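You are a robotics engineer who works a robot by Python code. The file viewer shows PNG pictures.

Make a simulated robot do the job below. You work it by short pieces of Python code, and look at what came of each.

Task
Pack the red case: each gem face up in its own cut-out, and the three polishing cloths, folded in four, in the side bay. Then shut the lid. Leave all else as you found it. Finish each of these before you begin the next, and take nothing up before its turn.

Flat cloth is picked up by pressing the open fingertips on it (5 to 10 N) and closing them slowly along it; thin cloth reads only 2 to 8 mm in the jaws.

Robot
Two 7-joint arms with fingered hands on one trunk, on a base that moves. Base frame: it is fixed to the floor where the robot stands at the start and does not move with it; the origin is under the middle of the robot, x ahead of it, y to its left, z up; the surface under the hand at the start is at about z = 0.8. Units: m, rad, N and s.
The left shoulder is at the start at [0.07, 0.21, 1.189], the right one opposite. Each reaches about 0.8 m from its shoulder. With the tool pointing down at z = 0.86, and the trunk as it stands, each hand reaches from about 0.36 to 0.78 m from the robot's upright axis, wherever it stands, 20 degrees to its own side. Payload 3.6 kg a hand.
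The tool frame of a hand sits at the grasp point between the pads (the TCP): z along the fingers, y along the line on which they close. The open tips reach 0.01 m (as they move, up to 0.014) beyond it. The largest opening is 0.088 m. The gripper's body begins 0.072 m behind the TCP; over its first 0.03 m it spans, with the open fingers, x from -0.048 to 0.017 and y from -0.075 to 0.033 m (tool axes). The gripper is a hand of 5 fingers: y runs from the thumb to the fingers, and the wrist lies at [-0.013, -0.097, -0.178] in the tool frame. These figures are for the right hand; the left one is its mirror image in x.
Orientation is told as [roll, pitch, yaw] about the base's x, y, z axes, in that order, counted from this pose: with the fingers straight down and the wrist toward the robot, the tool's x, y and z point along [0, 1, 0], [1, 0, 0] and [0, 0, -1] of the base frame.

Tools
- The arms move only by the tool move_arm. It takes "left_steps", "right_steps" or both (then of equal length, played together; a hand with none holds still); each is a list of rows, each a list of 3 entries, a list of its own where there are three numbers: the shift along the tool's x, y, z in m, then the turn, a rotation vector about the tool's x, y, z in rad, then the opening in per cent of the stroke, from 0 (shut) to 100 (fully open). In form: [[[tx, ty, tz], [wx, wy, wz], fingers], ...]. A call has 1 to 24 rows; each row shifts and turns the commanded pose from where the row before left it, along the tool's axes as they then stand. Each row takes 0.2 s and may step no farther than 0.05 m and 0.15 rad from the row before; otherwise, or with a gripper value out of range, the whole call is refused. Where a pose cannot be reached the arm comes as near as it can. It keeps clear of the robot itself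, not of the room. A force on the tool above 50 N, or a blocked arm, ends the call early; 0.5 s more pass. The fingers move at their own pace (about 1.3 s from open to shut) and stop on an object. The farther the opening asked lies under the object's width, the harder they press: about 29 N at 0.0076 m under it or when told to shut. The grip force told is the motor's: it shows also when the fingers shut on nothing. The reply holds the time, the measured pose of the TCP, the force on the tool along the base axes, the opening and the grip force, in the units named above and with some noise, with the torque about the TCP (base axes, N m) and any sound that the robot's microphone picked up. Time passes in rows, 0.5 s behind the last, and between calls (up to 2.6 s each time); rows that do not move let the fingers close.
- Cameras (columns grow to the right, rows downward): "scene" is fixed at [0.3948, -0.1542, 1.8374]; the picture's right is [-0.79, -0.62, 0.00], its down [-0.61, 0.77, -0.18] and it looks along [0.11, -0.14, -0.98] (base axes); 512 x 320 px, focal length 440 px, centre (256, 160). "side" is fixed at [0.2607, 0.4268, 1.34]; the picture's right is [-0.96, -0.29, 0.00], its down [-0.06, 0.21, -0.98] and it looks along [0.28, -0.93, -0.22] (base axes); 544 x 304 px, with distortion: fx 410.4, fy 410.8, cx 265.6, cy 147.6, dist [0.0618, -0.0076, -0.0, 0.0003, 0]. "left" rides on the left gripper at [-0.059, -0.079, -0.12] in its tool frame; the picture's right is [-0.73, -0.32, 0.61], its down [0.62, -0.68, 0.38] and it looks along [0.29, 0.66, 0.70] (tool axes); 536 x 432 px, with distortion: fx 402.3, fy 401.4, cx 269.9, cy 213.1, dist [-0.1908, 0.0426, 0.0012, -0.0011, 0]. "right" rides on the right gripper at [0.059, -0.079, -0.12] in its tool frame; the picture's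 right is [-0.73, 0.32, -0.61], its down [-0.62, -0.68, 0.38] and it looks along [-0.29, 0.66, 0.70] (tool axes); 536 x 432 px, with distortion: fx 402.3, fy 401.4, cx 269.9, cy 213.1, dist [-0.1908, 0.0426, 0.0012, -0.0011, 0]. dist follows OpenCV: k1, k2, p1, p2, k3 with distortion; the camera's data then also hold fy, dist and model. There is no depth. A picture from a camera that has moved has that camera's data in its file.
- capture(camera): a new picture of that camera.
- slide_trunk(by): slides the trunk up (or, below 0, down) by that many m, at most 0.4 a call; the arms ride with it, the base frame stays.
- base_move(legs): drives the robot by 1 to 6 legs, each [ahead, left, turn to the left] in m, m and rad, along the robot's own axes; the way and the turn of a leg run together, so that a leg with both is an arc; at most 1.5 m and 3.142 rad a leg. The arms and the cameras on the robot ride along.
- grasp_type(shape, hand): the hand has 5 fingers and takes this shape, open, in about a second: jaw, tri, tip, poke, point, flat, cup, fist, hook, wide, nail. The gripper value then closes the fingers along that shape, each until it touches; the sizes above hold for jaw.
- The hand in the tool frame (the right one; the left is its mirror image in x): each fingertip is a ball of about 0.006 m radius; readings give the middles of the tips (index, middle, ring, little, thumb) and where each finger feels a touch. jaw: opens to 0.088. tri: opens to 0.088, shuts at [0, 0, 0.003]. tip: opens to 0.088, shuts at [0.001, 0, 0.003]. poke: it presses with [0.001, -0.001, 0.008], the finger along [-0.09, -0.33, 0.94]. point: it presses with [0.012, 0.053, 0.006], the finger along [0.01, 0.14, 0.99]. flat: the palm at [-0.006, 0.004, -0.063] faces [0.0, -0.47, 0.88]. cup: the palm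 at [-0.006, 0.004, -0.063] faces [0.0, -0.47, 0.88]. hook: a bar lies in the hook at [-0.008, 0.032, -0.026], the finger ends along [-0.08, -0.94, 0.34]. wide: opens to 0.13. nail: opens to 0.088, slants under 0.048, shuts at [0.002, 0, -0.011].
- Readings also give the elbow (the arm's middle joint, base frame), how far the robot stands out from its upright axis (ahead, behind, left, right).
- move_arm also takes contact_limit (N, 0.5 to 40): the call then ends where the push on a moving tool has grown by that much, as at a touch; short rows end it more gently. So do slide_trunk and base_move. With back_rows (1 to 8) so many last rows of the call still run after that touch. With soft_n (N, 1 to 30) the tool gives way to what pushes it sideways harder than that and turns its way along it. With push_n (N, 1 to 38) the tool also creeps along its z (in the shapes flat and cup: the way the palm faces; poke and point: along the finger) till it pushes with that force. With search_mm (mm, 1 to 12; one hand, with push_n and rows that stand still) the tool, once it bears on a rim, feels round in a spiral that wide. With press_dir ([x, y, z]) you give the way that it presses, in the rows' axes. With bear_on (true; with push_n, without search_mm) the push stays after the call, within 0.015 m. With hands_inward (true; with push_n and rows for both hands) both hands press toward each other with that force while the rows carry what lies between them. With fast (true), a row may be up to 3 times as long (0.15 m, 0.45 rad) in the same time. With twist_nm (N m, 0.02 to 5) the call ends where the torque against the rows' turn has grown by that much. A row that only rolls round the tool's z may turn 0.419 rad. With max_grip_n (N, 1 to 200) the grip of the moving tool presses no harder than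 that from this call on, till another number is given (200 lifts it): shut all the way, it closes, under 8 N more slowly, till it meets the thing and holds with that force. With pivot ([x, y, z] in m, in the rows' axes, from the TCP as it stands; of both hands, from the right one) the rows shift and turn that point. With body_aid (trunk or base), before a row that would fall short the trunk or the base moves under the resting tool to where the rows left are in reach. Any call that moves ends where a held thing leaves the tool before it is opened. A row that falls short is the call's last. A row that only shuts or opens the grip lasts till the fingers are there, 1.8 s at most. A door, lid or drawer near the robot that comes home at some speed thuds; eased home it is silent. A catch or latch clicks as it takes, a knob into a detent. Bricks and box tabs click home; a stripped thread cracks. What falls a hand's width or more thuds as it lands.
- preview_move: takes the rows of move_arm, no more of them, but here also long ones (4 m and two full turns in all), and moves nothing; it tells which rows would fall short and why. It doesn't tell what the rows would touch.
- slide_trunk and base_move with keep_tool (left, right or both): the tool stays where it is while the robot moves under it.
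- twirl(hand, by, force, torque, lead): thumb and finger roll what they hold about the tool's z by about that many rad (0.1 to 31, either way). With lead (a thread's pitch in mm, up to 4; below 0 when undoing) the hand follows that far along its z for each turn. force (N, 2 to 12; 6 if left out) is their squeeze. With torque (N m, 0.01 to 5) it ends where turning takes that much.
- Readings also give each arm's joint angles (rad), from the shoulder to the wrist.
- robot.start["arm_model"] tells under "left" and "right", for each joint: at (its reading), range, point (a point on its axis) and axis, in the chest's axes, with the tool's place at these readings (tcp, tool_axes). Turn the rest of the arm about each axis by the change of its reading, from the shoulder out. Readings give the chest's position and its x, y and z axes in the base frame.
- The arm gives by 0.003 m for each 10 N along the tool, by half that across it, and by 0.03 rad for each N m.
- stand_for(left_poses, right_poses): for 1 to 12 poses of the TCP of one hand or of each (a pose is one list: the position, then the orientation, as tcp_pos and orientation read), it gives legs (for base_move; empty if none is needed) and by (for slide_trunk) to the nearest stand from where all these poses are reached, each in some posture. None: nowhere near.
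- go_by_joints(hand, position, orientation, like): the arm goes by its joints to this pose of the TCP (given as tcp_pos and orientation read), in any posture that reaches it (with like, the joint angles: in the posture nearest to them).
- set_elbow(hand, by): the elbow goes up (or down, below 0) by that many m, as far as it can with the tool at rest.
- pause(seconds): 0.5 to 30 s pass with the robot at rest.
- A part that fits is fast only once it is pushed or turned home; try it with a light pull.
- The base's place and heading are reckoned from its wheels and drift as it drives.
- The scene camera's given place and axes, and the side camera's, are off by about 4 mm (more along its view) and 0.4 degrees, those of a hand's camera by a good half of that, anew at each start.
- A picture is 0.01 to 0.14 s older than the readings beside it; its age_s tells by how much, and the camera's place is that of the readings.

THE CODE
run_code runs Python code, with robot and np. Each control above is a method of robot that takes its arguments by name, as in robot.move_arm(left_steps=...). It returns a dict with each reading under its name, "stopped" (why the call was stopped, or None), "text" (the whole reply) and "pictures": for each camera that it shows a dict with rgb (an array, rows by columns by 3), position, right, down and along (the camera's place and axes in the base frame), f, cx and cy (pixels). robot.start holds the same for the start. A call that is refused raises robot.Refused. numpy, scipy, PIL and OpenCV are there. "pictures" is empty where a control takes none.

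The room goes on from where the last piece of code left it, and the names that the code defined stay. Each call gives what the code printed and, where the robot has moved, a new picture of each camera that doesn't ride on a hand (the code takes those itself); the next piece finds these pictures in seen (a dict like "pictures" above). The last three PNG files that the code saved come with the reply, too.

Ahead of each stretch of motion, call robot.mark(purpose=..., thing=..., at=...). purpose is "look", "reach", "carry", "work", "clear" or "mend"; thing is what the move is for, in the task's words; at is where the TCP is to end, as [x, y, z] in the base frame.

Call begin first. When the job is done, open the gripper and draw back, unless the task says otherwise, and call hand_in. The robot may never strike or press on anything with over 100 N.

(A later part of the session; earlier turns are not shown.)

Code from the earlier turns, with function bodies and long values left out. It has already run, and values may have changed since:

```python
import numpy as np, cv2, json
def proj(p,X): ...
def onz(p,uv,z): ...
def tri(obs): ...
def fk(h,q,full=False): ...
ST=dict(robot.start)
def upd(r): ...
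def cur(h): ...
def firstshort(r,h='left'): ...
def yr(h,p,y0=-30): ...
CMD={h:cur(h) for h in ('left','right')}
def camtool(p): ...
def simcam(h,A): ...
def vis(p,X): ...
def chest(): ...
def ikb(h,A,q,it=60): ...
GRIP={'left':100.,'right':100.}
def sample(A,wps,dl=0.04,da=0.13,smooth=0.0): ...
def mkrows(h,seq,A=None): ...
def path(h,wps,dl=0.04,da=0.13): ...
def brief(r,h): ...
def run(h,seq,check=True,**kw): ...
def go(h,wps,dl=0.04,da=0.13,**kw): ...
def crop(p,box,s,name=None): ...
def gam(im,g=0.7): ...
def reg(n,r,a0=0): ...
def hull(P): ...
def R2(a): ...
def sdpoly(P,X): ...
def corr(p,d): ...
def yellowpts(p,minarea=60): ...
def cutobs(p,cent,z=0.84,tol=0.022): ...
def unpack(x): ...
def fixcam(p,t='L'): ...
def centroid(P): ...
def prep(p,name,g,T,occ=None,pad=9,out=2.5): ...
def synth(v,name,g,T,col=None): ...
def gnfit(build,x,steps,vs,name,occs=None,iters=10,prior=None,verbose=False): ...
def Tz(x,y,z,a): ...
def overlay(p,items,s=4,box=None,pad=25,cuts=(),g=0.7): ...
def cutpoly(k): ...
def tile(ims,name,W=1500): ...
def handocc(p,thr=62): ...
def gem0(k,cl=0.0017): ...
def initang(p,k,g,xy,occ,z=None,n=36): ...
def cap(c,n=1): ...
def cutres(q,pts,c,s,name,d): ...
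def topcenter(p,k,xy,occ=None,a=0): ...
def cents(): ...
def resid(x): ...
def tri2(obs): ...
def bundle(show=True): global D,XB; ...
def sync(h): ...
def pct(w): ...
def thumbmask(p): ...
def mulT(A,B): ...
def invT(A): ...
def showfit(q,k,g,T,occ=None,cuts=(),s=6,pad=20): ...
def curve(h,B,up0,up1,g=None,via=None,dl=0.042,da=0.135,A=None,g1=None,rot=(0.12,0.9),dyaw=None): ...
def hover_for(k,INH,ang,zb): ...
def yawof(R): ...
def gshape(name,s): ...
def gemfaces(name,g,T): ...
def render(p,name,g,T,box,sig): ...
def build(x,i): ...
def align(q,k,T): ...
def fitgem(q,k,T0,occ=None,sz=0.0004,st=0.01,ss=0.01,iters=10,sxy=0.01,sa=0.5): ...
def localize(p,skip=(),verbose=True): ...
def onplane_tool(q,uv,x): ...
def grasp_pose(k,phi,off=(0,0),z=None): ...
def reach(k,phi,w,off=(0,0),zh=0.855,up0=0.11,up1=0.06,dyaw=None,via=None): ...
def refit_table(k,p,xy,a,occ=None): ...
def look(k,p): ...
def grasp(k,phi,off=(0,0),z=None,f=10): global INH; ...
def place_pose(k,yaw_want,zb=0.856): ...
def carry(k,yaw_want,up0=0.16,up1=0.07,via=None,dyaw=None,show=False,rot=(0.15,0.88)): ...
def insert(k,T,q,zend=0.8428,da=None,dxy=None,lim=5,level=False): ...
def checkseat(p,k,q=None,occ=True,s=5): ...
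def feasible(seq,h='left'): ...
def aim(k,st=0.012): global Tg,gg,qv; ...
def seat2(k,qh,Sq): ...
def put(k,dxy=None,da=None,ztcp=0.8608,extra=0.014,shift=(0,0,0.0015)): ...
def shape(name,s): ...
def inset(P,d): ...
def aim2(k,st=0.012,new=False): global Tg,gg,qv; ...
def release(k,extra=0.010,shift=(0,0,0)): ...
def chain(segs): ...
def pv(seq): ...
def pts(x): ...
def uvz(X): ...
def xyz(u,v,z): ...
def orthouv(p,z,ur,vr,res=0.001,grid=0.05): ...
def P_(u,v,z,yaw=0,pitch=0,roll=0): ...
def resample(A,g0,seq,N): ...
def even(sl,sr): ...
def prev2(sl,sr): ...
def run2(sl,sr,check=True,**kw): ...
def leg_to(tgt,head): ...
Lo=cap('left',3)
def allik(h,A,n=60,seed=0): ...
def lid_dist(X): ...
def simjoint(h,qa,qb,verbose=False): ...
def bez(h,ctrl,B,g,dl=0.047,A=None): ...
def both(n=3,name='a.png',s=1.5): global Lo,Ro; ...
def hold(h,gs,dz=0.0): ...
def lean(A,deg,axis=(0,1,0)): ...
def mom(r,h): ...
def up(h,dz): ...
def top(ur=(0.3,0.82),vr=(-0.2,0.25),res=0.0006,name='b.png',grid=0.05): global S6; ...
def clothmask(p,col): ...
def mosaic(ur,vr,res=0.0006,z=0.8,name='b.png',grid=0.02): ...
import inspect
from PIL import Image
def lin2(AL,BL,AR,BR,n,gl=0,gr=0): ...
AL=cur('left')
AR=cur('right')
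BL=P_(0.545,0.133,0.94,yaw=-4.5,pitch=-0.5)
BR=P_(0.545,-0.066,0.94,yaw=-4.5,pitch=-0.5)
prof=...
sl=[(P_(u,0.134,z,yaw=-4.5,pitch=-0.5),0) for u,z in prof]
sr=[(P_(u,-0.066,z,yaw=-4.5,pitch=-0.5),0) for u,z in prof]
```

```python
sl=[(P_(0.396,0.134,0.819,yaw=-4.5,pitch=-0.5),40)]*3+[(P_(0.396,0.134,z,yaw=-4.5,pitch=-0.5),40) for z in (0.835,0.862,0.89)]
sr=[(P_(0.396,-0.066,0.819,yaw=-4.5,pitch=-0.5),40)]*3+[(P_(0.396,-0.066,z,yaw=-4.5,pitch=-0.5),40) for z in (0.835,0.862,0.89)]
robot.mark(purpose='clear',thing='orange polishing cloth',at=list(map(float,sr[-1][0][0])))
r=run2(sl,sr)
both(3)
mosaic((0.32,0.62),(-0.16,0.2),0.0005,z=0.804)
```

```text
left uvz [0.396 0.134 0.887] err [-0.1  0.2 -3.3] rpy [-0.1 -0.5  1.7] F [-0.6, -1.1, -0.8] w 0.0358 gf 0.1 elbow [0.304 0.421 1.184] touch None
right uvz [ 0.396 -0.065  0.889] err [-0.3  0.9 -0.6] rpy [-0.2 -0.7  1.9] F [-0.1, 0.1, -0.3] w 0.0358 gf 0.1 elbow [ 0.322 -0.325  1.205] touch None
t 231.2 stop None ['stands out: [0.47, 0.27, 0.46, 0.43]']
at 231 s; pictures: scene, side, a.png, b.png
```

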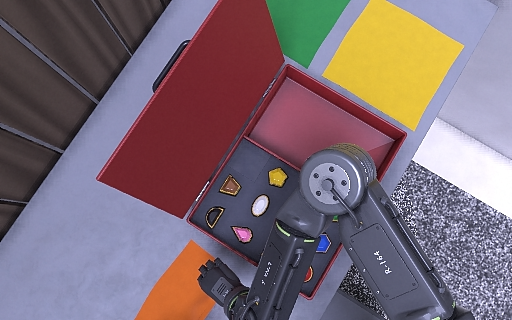

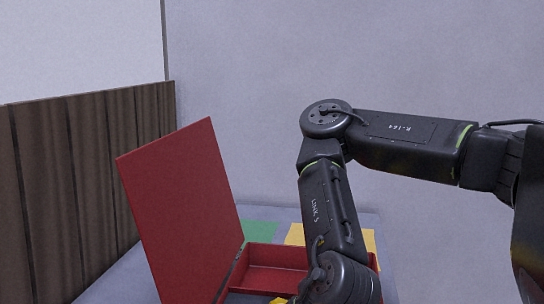

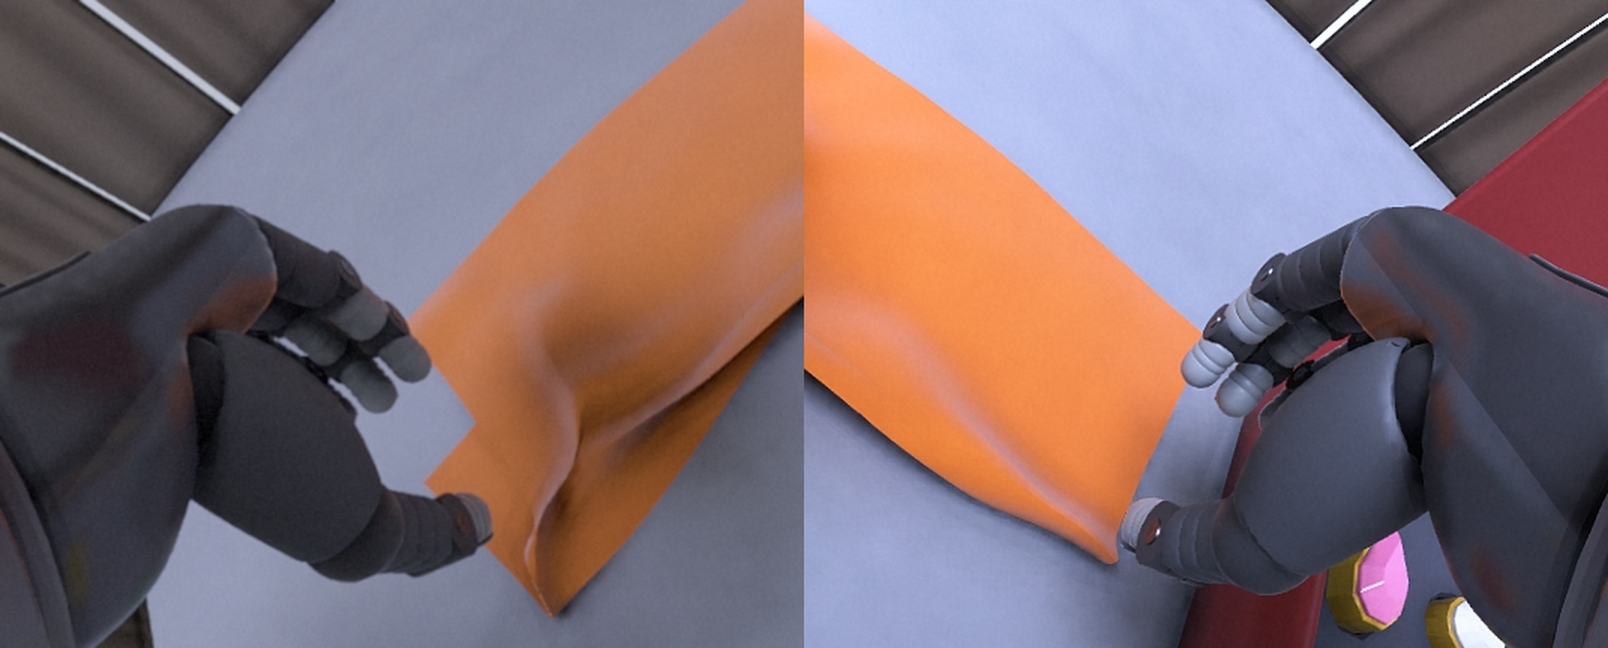

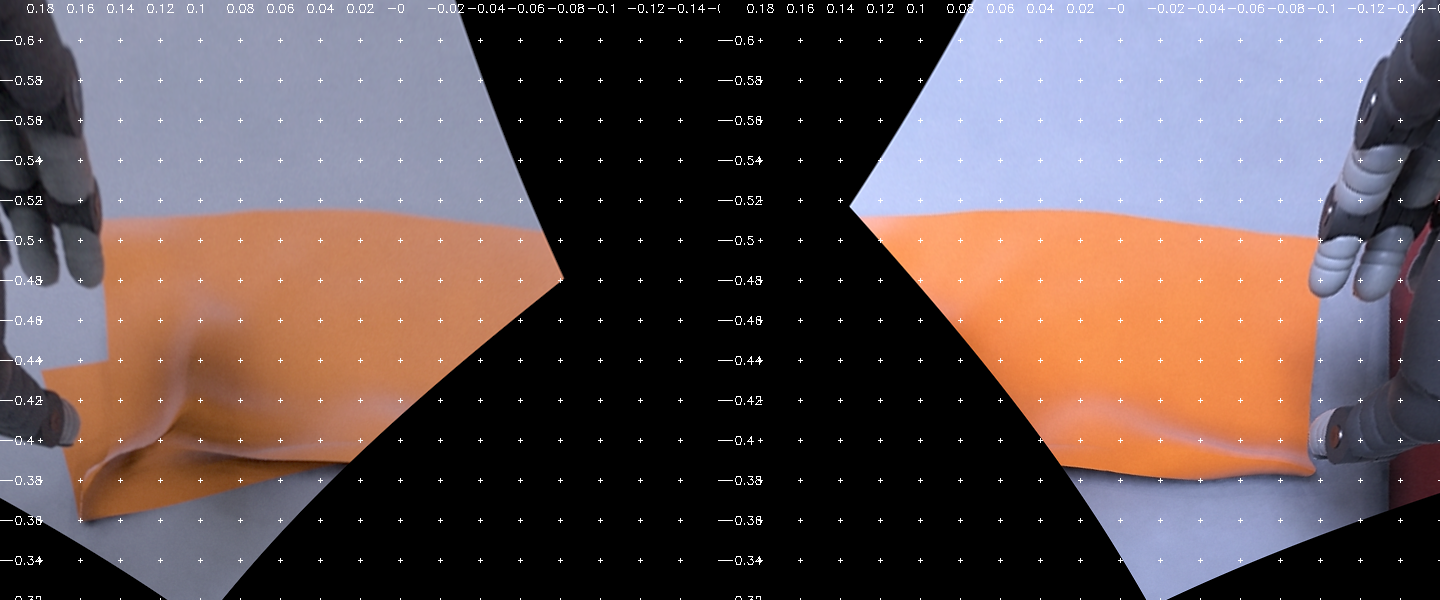

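```python
L_hi=Lo
AL=cur('left');AR=cur('right')
BL=P_(0.398,0.128,0.846,yaw=15,pitch=-0.5); BR=P_(0.39,-0.085,0.915,yaw=45,pitch=-0.5)
sl,sr=lin2(AL,BL,AR,BR,7,40,35)
robot.mark(purpose='mend',thing='orange polishing cloth',at=list(map(float,BL[0])))
r=run2(sl,sr)
both(3)
mosaic((0.30,0.60),(-0.16,0.2),0.0005,z=0.804)
```

```text
left uvz [0.398 0.128 0.843] err [-0.3 -0.3 -2.7] rpy [-0.2 -0.3 21.1] F [-0.8, -1.4, -0.6] w 0.0358 gf 0.0 elbow [0.34  0.353 1.186] touch None
right uvz [ 0.39  -0.085  0.915] err [-0.3  0.3  0.1] rpy [-0.2 -0.5 51.2] F [0.5, -0.3, -0.4] w 0.032 gf 0.0 elbow [ 0.246 -0.415  1.214] touch None
t 233.3 stop None ['stands out: [0.47, 0.27, 0.39, 0.52]']
at 233 s; pictures: scene, side, a.png, b.png
```

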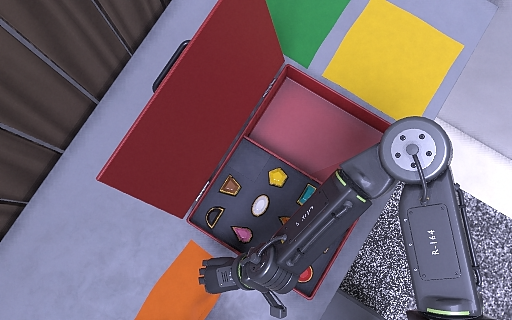

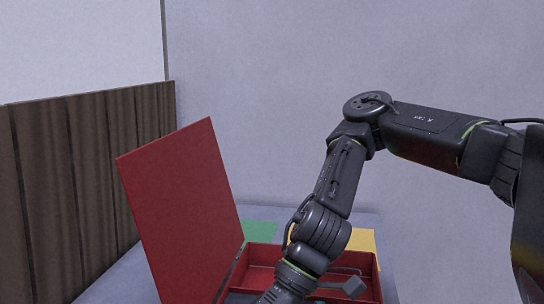

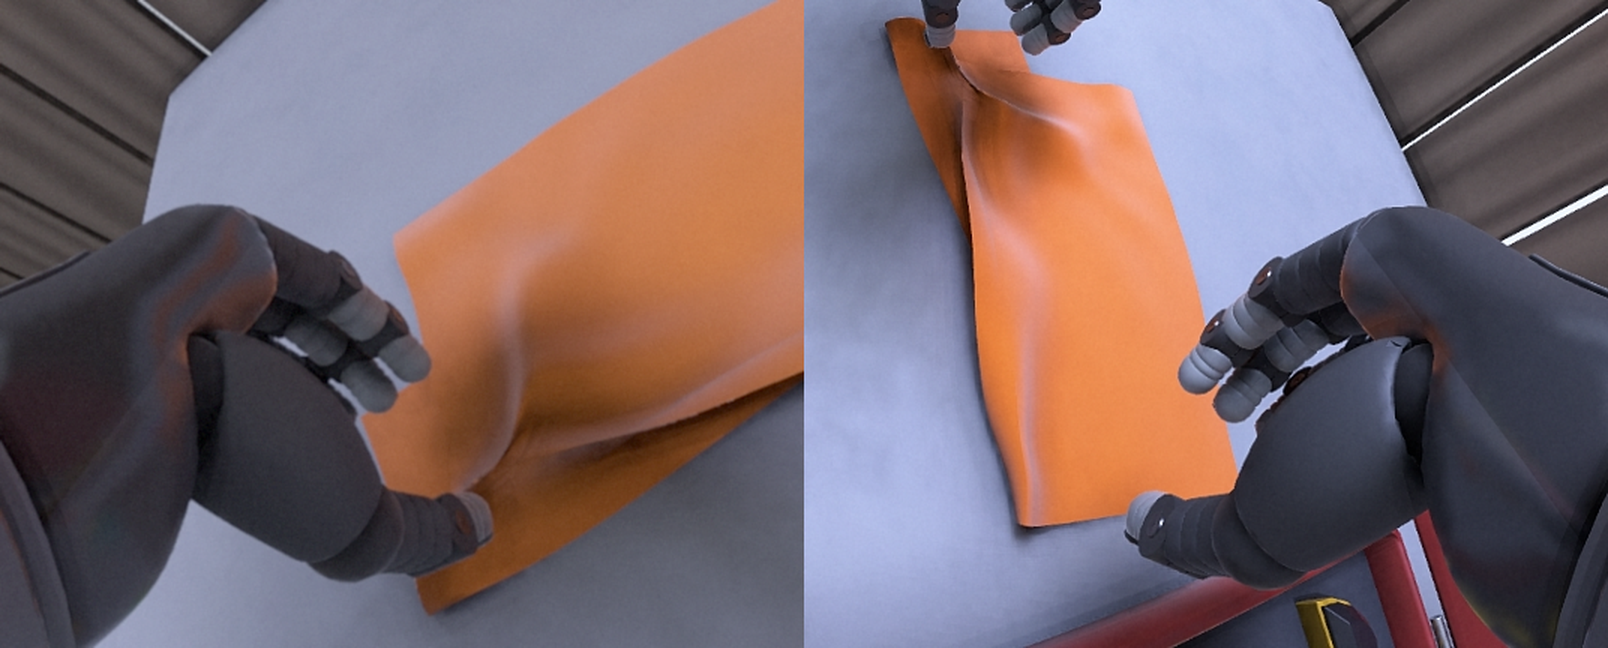

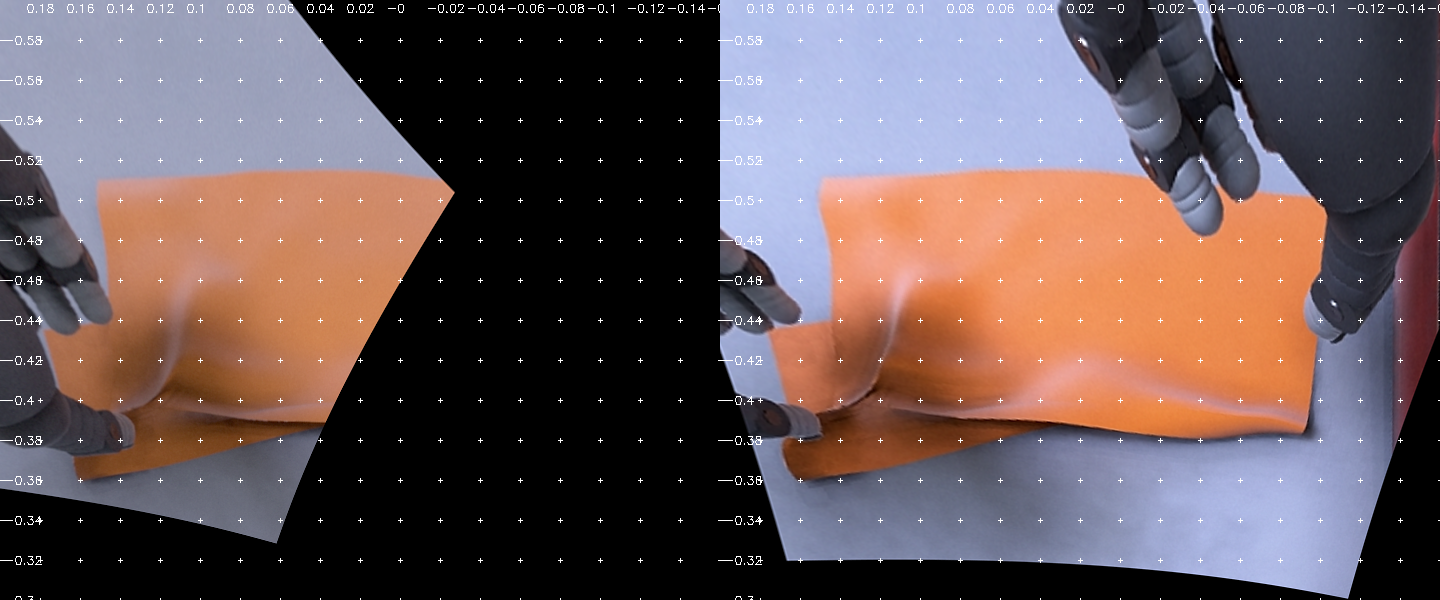

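```python
Lz=cap('left',8); Rz=cap('right',8)
import cv2
def zoom(p,x0,y0,x1,y1,s,g=0.8,ch=None):
    a=np.clip(p['rgb'],0,255).astype(np.float32)[y0:y1,x0:x1]
    a=cv2.resize(a,None,fx=s,fy=s,interpolation=cv2.INTER_CUBIC)
    a=np.clip(a,0,255)
    return (255*(a/255)**g).astype(np.uint8)
def sharp(a,k=2.0,sg=12):
    f=a.astype(np.float32); b=cv2.GaussianBlur(f,(0,0),sg)
    return np.clip(f+k*(f-b),0,255).astype(np.uint8)
a=sharp(zoom(Rz,40,0,240,160,6),1.5,20); Image.fromarray(a).save('a.png')
b=sharp(zoom(Lz,220,140,480,420,4),1.5,20); Image.fromarray(b).save('b.png')
c=sharp(zoom(L_hi,250,180,510,430,4),1.5,20); Image.fromarray(c).save('c.png')
```

```text
at 233 s; pictures: a.png, b.png, c.png
```

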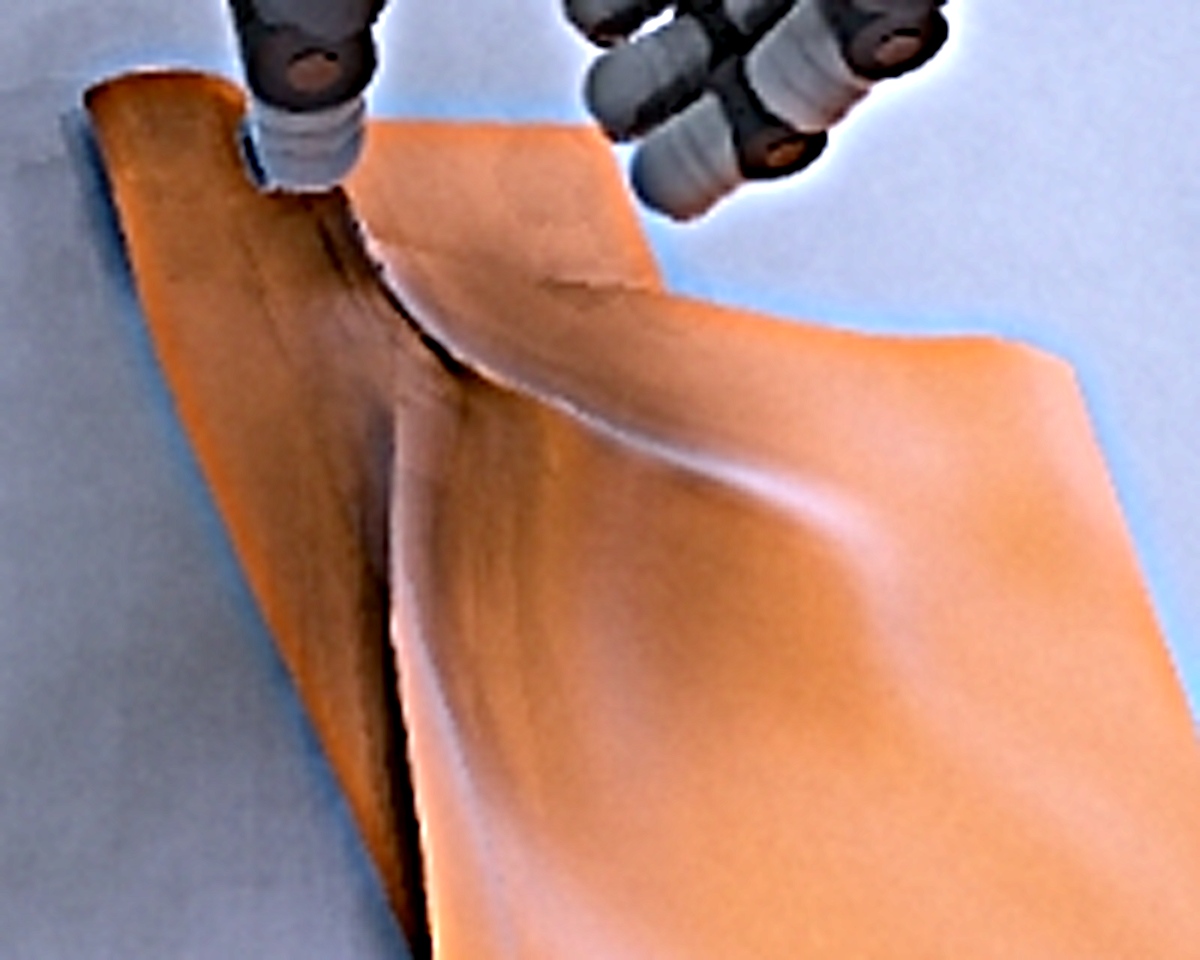

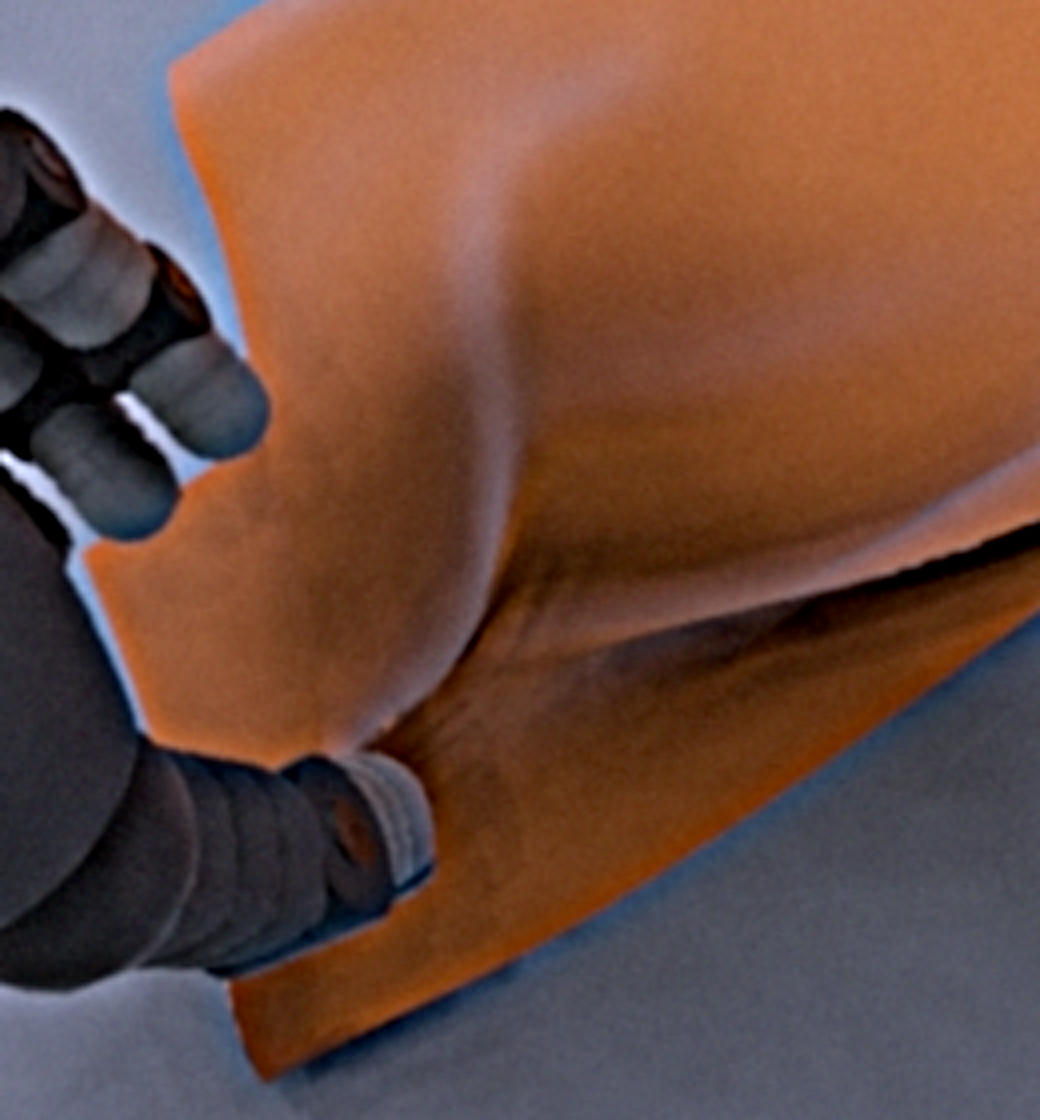

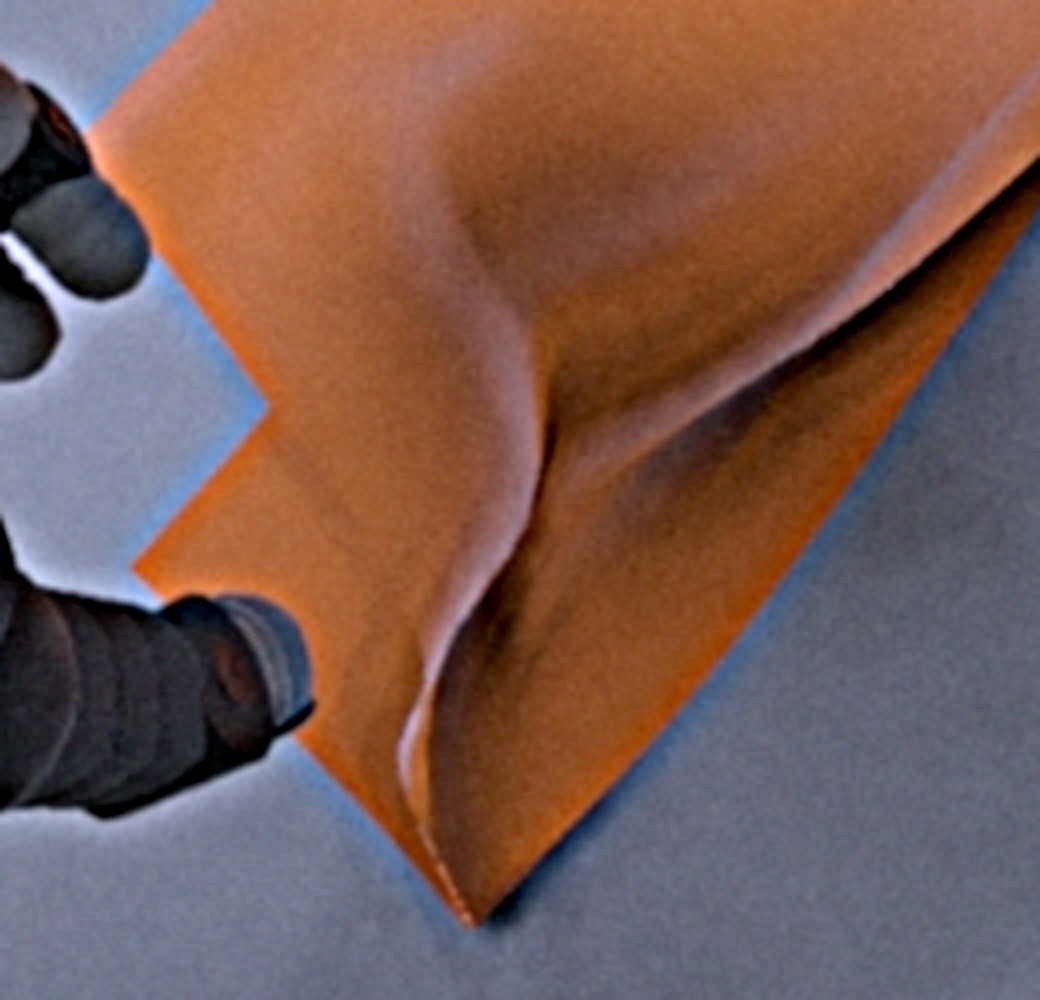

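```python
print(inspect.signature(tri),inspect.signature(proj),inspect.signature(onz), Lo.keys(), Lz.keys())
Lf=fixcam(Lz,'L'); Rf=fixcam(Rz,'R'); Hf=L_hi
def tri2(ps,pts):
    A=np.zeros((3,3));b=np.zeros(3);ds=[]
    for p,(x,y) in zip(ps,pts):
        c=np.array(p['position']); d=onz(p,(x,y),0.7) if False else None
    return None
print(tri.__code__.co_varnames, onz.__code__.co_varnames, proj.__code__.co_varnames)
```

```text
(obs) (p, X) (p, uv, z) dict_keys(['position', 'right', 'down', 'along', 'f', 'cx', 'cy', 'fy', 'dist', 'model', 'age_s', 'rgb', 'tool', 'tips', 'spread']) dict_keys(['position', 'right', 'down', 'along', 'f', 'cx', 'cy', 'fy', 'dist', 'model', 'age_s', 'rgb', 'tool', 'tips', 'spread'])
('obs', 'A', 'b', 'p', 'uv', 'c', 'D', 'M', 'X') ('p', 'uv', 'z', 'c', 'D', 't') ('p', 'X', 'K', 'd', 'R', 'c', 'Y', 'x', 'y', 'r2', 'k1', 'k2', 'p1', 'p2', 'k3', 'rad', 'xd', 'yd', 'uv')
at 233 s; pictures: none, as the robot has not moved
```

```python
def T(obs):
    X=tri(obs); X=X[0] if isinstance(X,tuple) else X
    return uvz(X),[np.round(proj(p,X)-np.array(uv),1) for p,uv in obs]
print('kink',T([(Rf,(117.5,62.5)),(Lf,(342.5,292.5))]))
print('ridge2',T([(Rf,(106.2,67.5)),(Lf,(345,305))]))
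print('loop end',T([(Rf,(54.5,16.5)),(Lf,(287.5,410))]))
print('loop end',T([(Rf,(54.5,16.5)),(Hf,(369,411))]))
print('top corner',T([(Rf,(218,61)),(Lf,(263,158))]))
print('bottom corner',T([(Rf,(140,21)),(Lf,(241,279))]))
print('edge crease',T([(Rf,(103,42)),(Hf,(355,345))]))
print('ridge far',T([(Rf,(178,85)),(Lf,(342,195))]))
```

```text
kink (array([0.404, 0.118, 0.807]), [array([[-1.9, -0.1]]), array([[-0.7, -3.1]])])
ridge2 (array([0.402, 0.125, 0.793]), [array([[-0.1, -0. ]]), array([[-0. , -0.2]])])
loop end (array([0.36 , 0.159, 0.805]), [array([[-0.5, -0.2]]), array([[ 0.1, -0.8]])])
loop end (array([0.361, 0.161, 0.803]), [array([[-0., -0.]]), array([[-0., -0.]])])
top corner (array([0.519, 0.157, 0.795]), [array([[-0.6,  0.3]]), array([[-0.7, -0.8]])])
bottom corner (array([0.439, 0.183, 0.797]), [array([[-0.6,  0.1]]), array([[-0.4, -0.9]])])
edge crease (array([0.4  , 0.152, 0.793]), [array([[-2.6,  0. ]]), array([[-2. , -3.1]])])
ridge far (array([0.456, 0.108, 0.804]), [array([[-2.5,  0.6]]), array([[-2. , -3.6]])])
at 233 s; pictures: none, as the robot has not moved
```

```python
B=P_(0.399,0.123,0.8160,yaw=22,pitch=-0.5)
A=cur('left')
sl,_=lin2(A,B,A,B,3,35,35)
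robot.mark(purpose='mend',thing='orange polishing cloth',at=list(map(float,B[0])))
r=run('left',sl)
print(uvz(r['left_tcp_pos']),r['left_force'],r['left_fingertips'])
both(3)
```

```text
left t 234.5 pos [0.383 0.167 0.814] rpy [ 0.  -0.6 28.1] err mm [ 0.5 -0.2 -2.4] deg [ 0.  -0.1 -0.3] F [-0.1, -1.3, -0.5] w 0.0315 gf 0.0 stop None
    ["left joints allow a turn about the tool's z of: [1.571, -0.698]"]
[0.399 0.123 0.814] [-0.1, -1.3, -0.5] [[-0.0044, 0.0213, 0.0031], [0.0084, 0.0206, 0.0035], [0.0219, 0.0217, -0.0004], [0.0357, 0.0235, -0.0106], [-0.0002, -0.0218, 0.0017]]
at 234 s; pictures: scene, side, a.png
```

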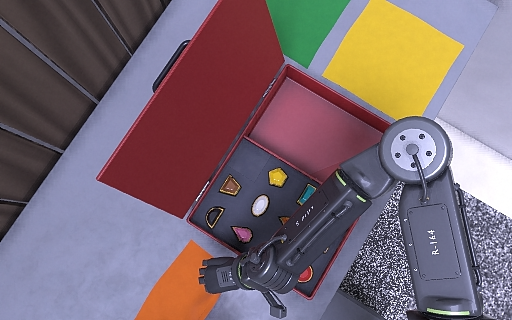

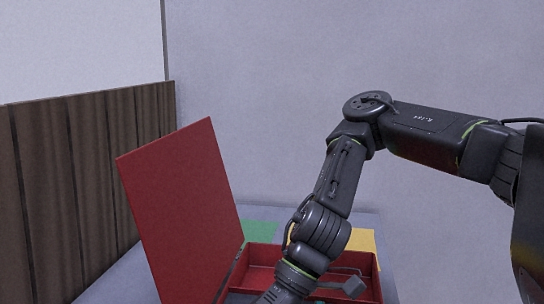

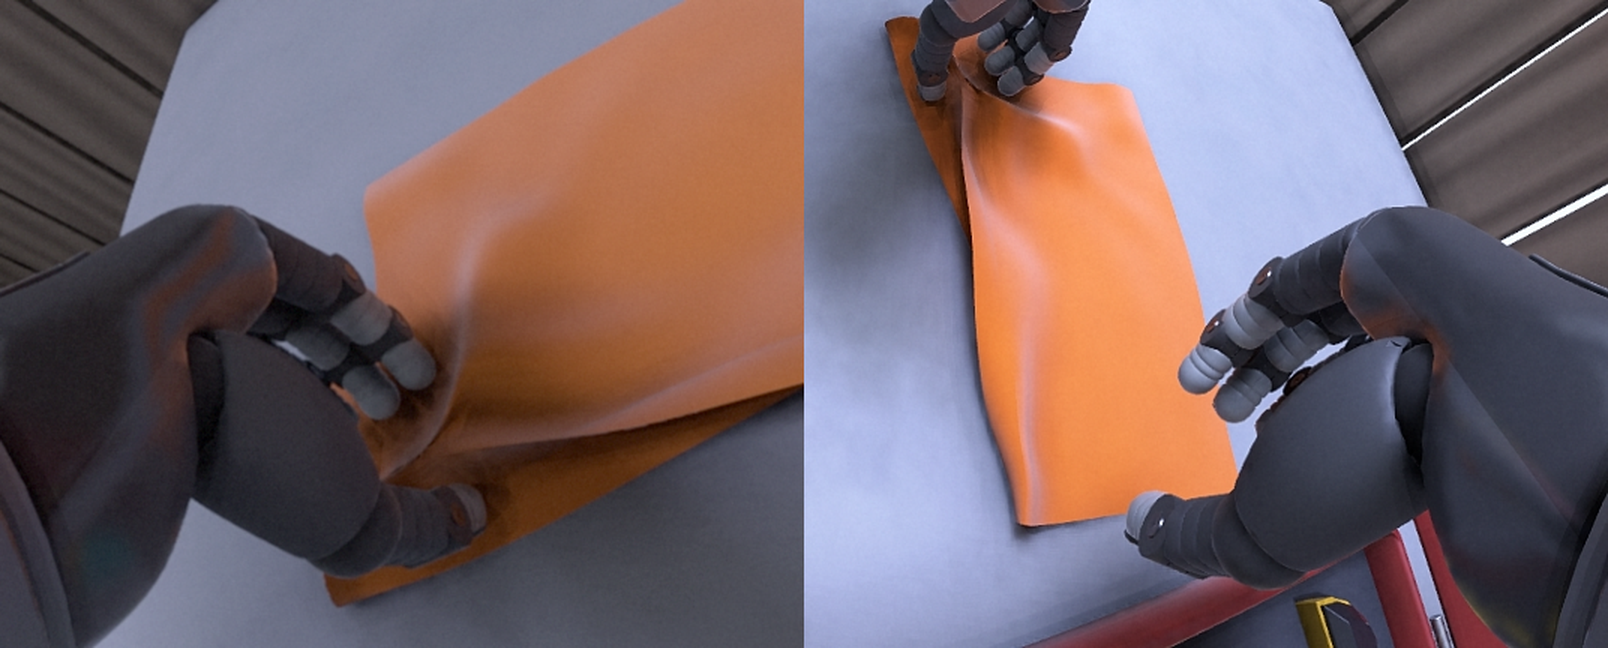

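```python
r=robot.move_arm(left_steps=[[[0,0,0.0015],[0,0,0],35]]+[[[0,0,0],[0,0,0],0]]*6,max_grip_n=7); upd(r); GRIP['left']=0
CMD['left']=(CMD['left'][0]+np.array([0,0,-0.0015]),CMD['left'][1]) if isinstance(CMD['left'],tuple) else CMD['left']
print(r['stopped'],uvz(r['left_tcp_pos']),r['left_force'],r['left_grip_width'],r['left_gripper_force'],r['left_fingertips'])
both(3)
```

```text
None [0.399 0.122 0.813] [-0.4, -2.5, 3.1] 0.0 7.0 [[-0.0061, 0.0052, 0.0036], [0.0096, 0.0015, 0.0049], [0.0225, -0.0014, -0.0001], [0.0367, 0.0006, -0.0101], [0.0003, -0.0092, 0.0039]]
at 237 s; pictures: scene, side, a.png
```

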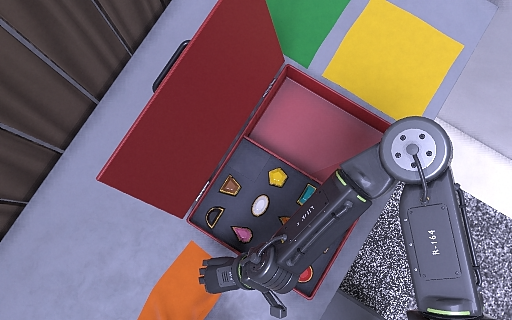

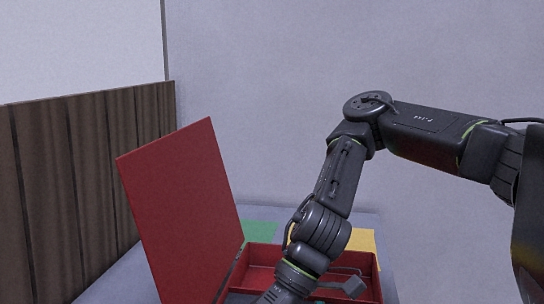

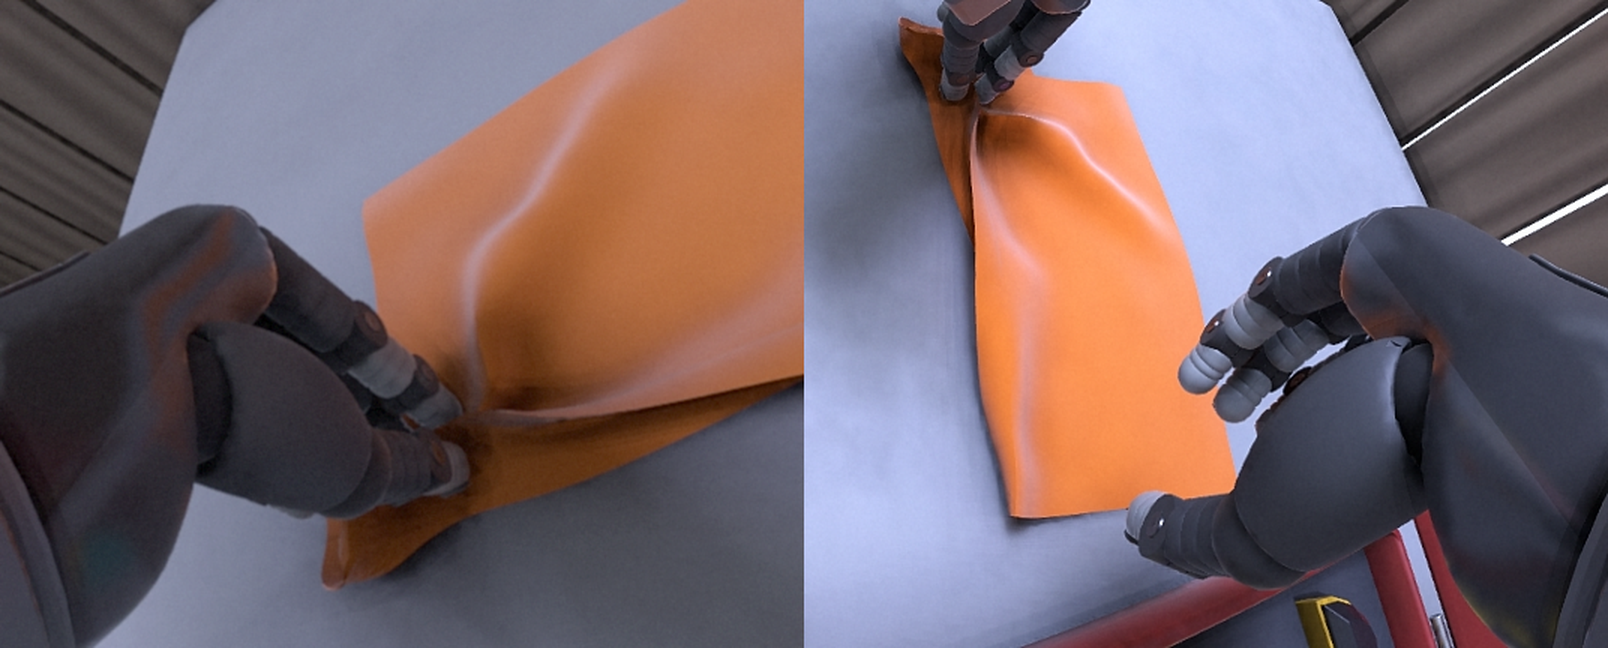

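```python
seq=[(P_(u,v,z,yaw=y,pitch=-0.5),0) for u,v,z,y in [(0.399,0.123,0.822,22),(0.396,0.123,0.831,21),(0.389,0.123,0.840,20),(0.379,0.123,0.847,19)]]
robot.mark(purpose='mend',thing='orange polishing cloth',at=list(map(float,xyz(0.31,0.115,0.82))))
r=run('left',seq)
print(r['left_fingertips'])
both(3)
```

```text
left t 238.2 pos [0.363 0.164 0.845] rpy [ 0.  -0.5 25.3] err mm [-0.2 -0.1 -2.4] deg [ 0.  -0.  -0.1] F [0.1, -1.4, -0.6] w 0.0 gf 7.2 stop None
    ["left joints allow a turn about the tool's z of: [1.571, -0.698]"]
[[-0.0061, 0.0052, 0.0036], [0.0084, 0.0018, 0.0056], [0.0225, -0.0014, -0.0001], [0.0367, 0.0006, -0.0101], [0.0, -0.0075, 0.0042]]
at 238 s; pictures: scene, side, a.png
```

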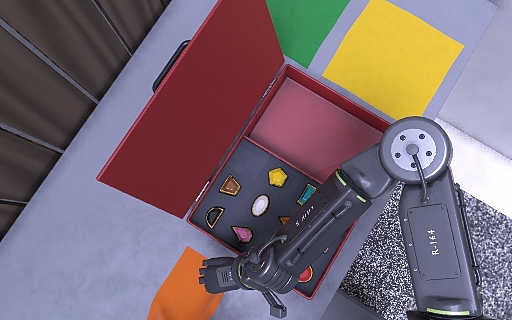

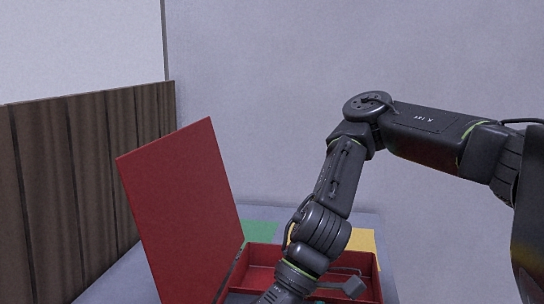

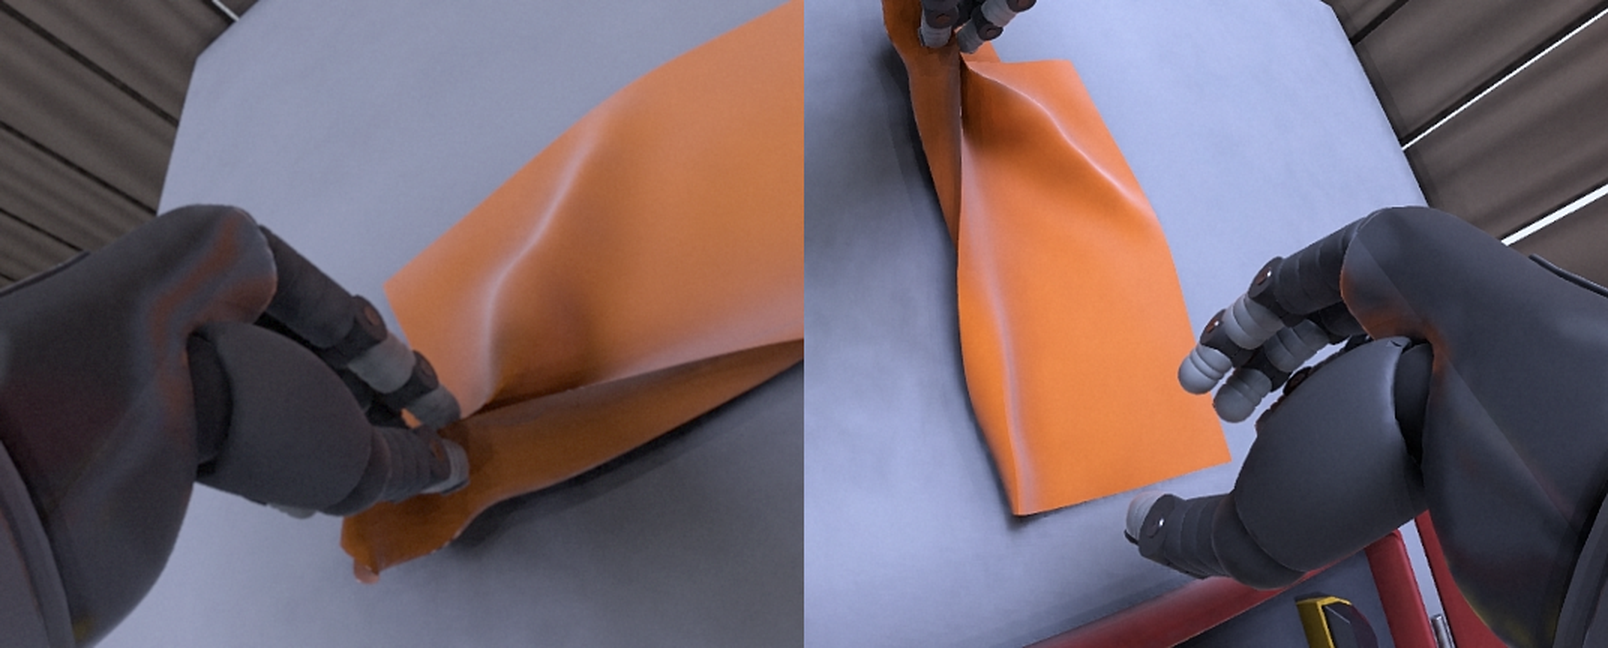

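```python
Lz=cap('left',8); Rz=cap('right',8)
a=sharp(zoom(Rz,20,0,260,200,5),1.5,20); Image.fromarray(a).save('a.png')
c=sharp(zoom(Lz,200,160,500,420,4,0.6),1.5,20); Image.fromarray(c).save('c.png')
mosaic((0.28,0.58),(-0.16,0.2),0.0005,z=0.802)
```

```text
at 238 s; pictures: a.png, c.png, b.png
```

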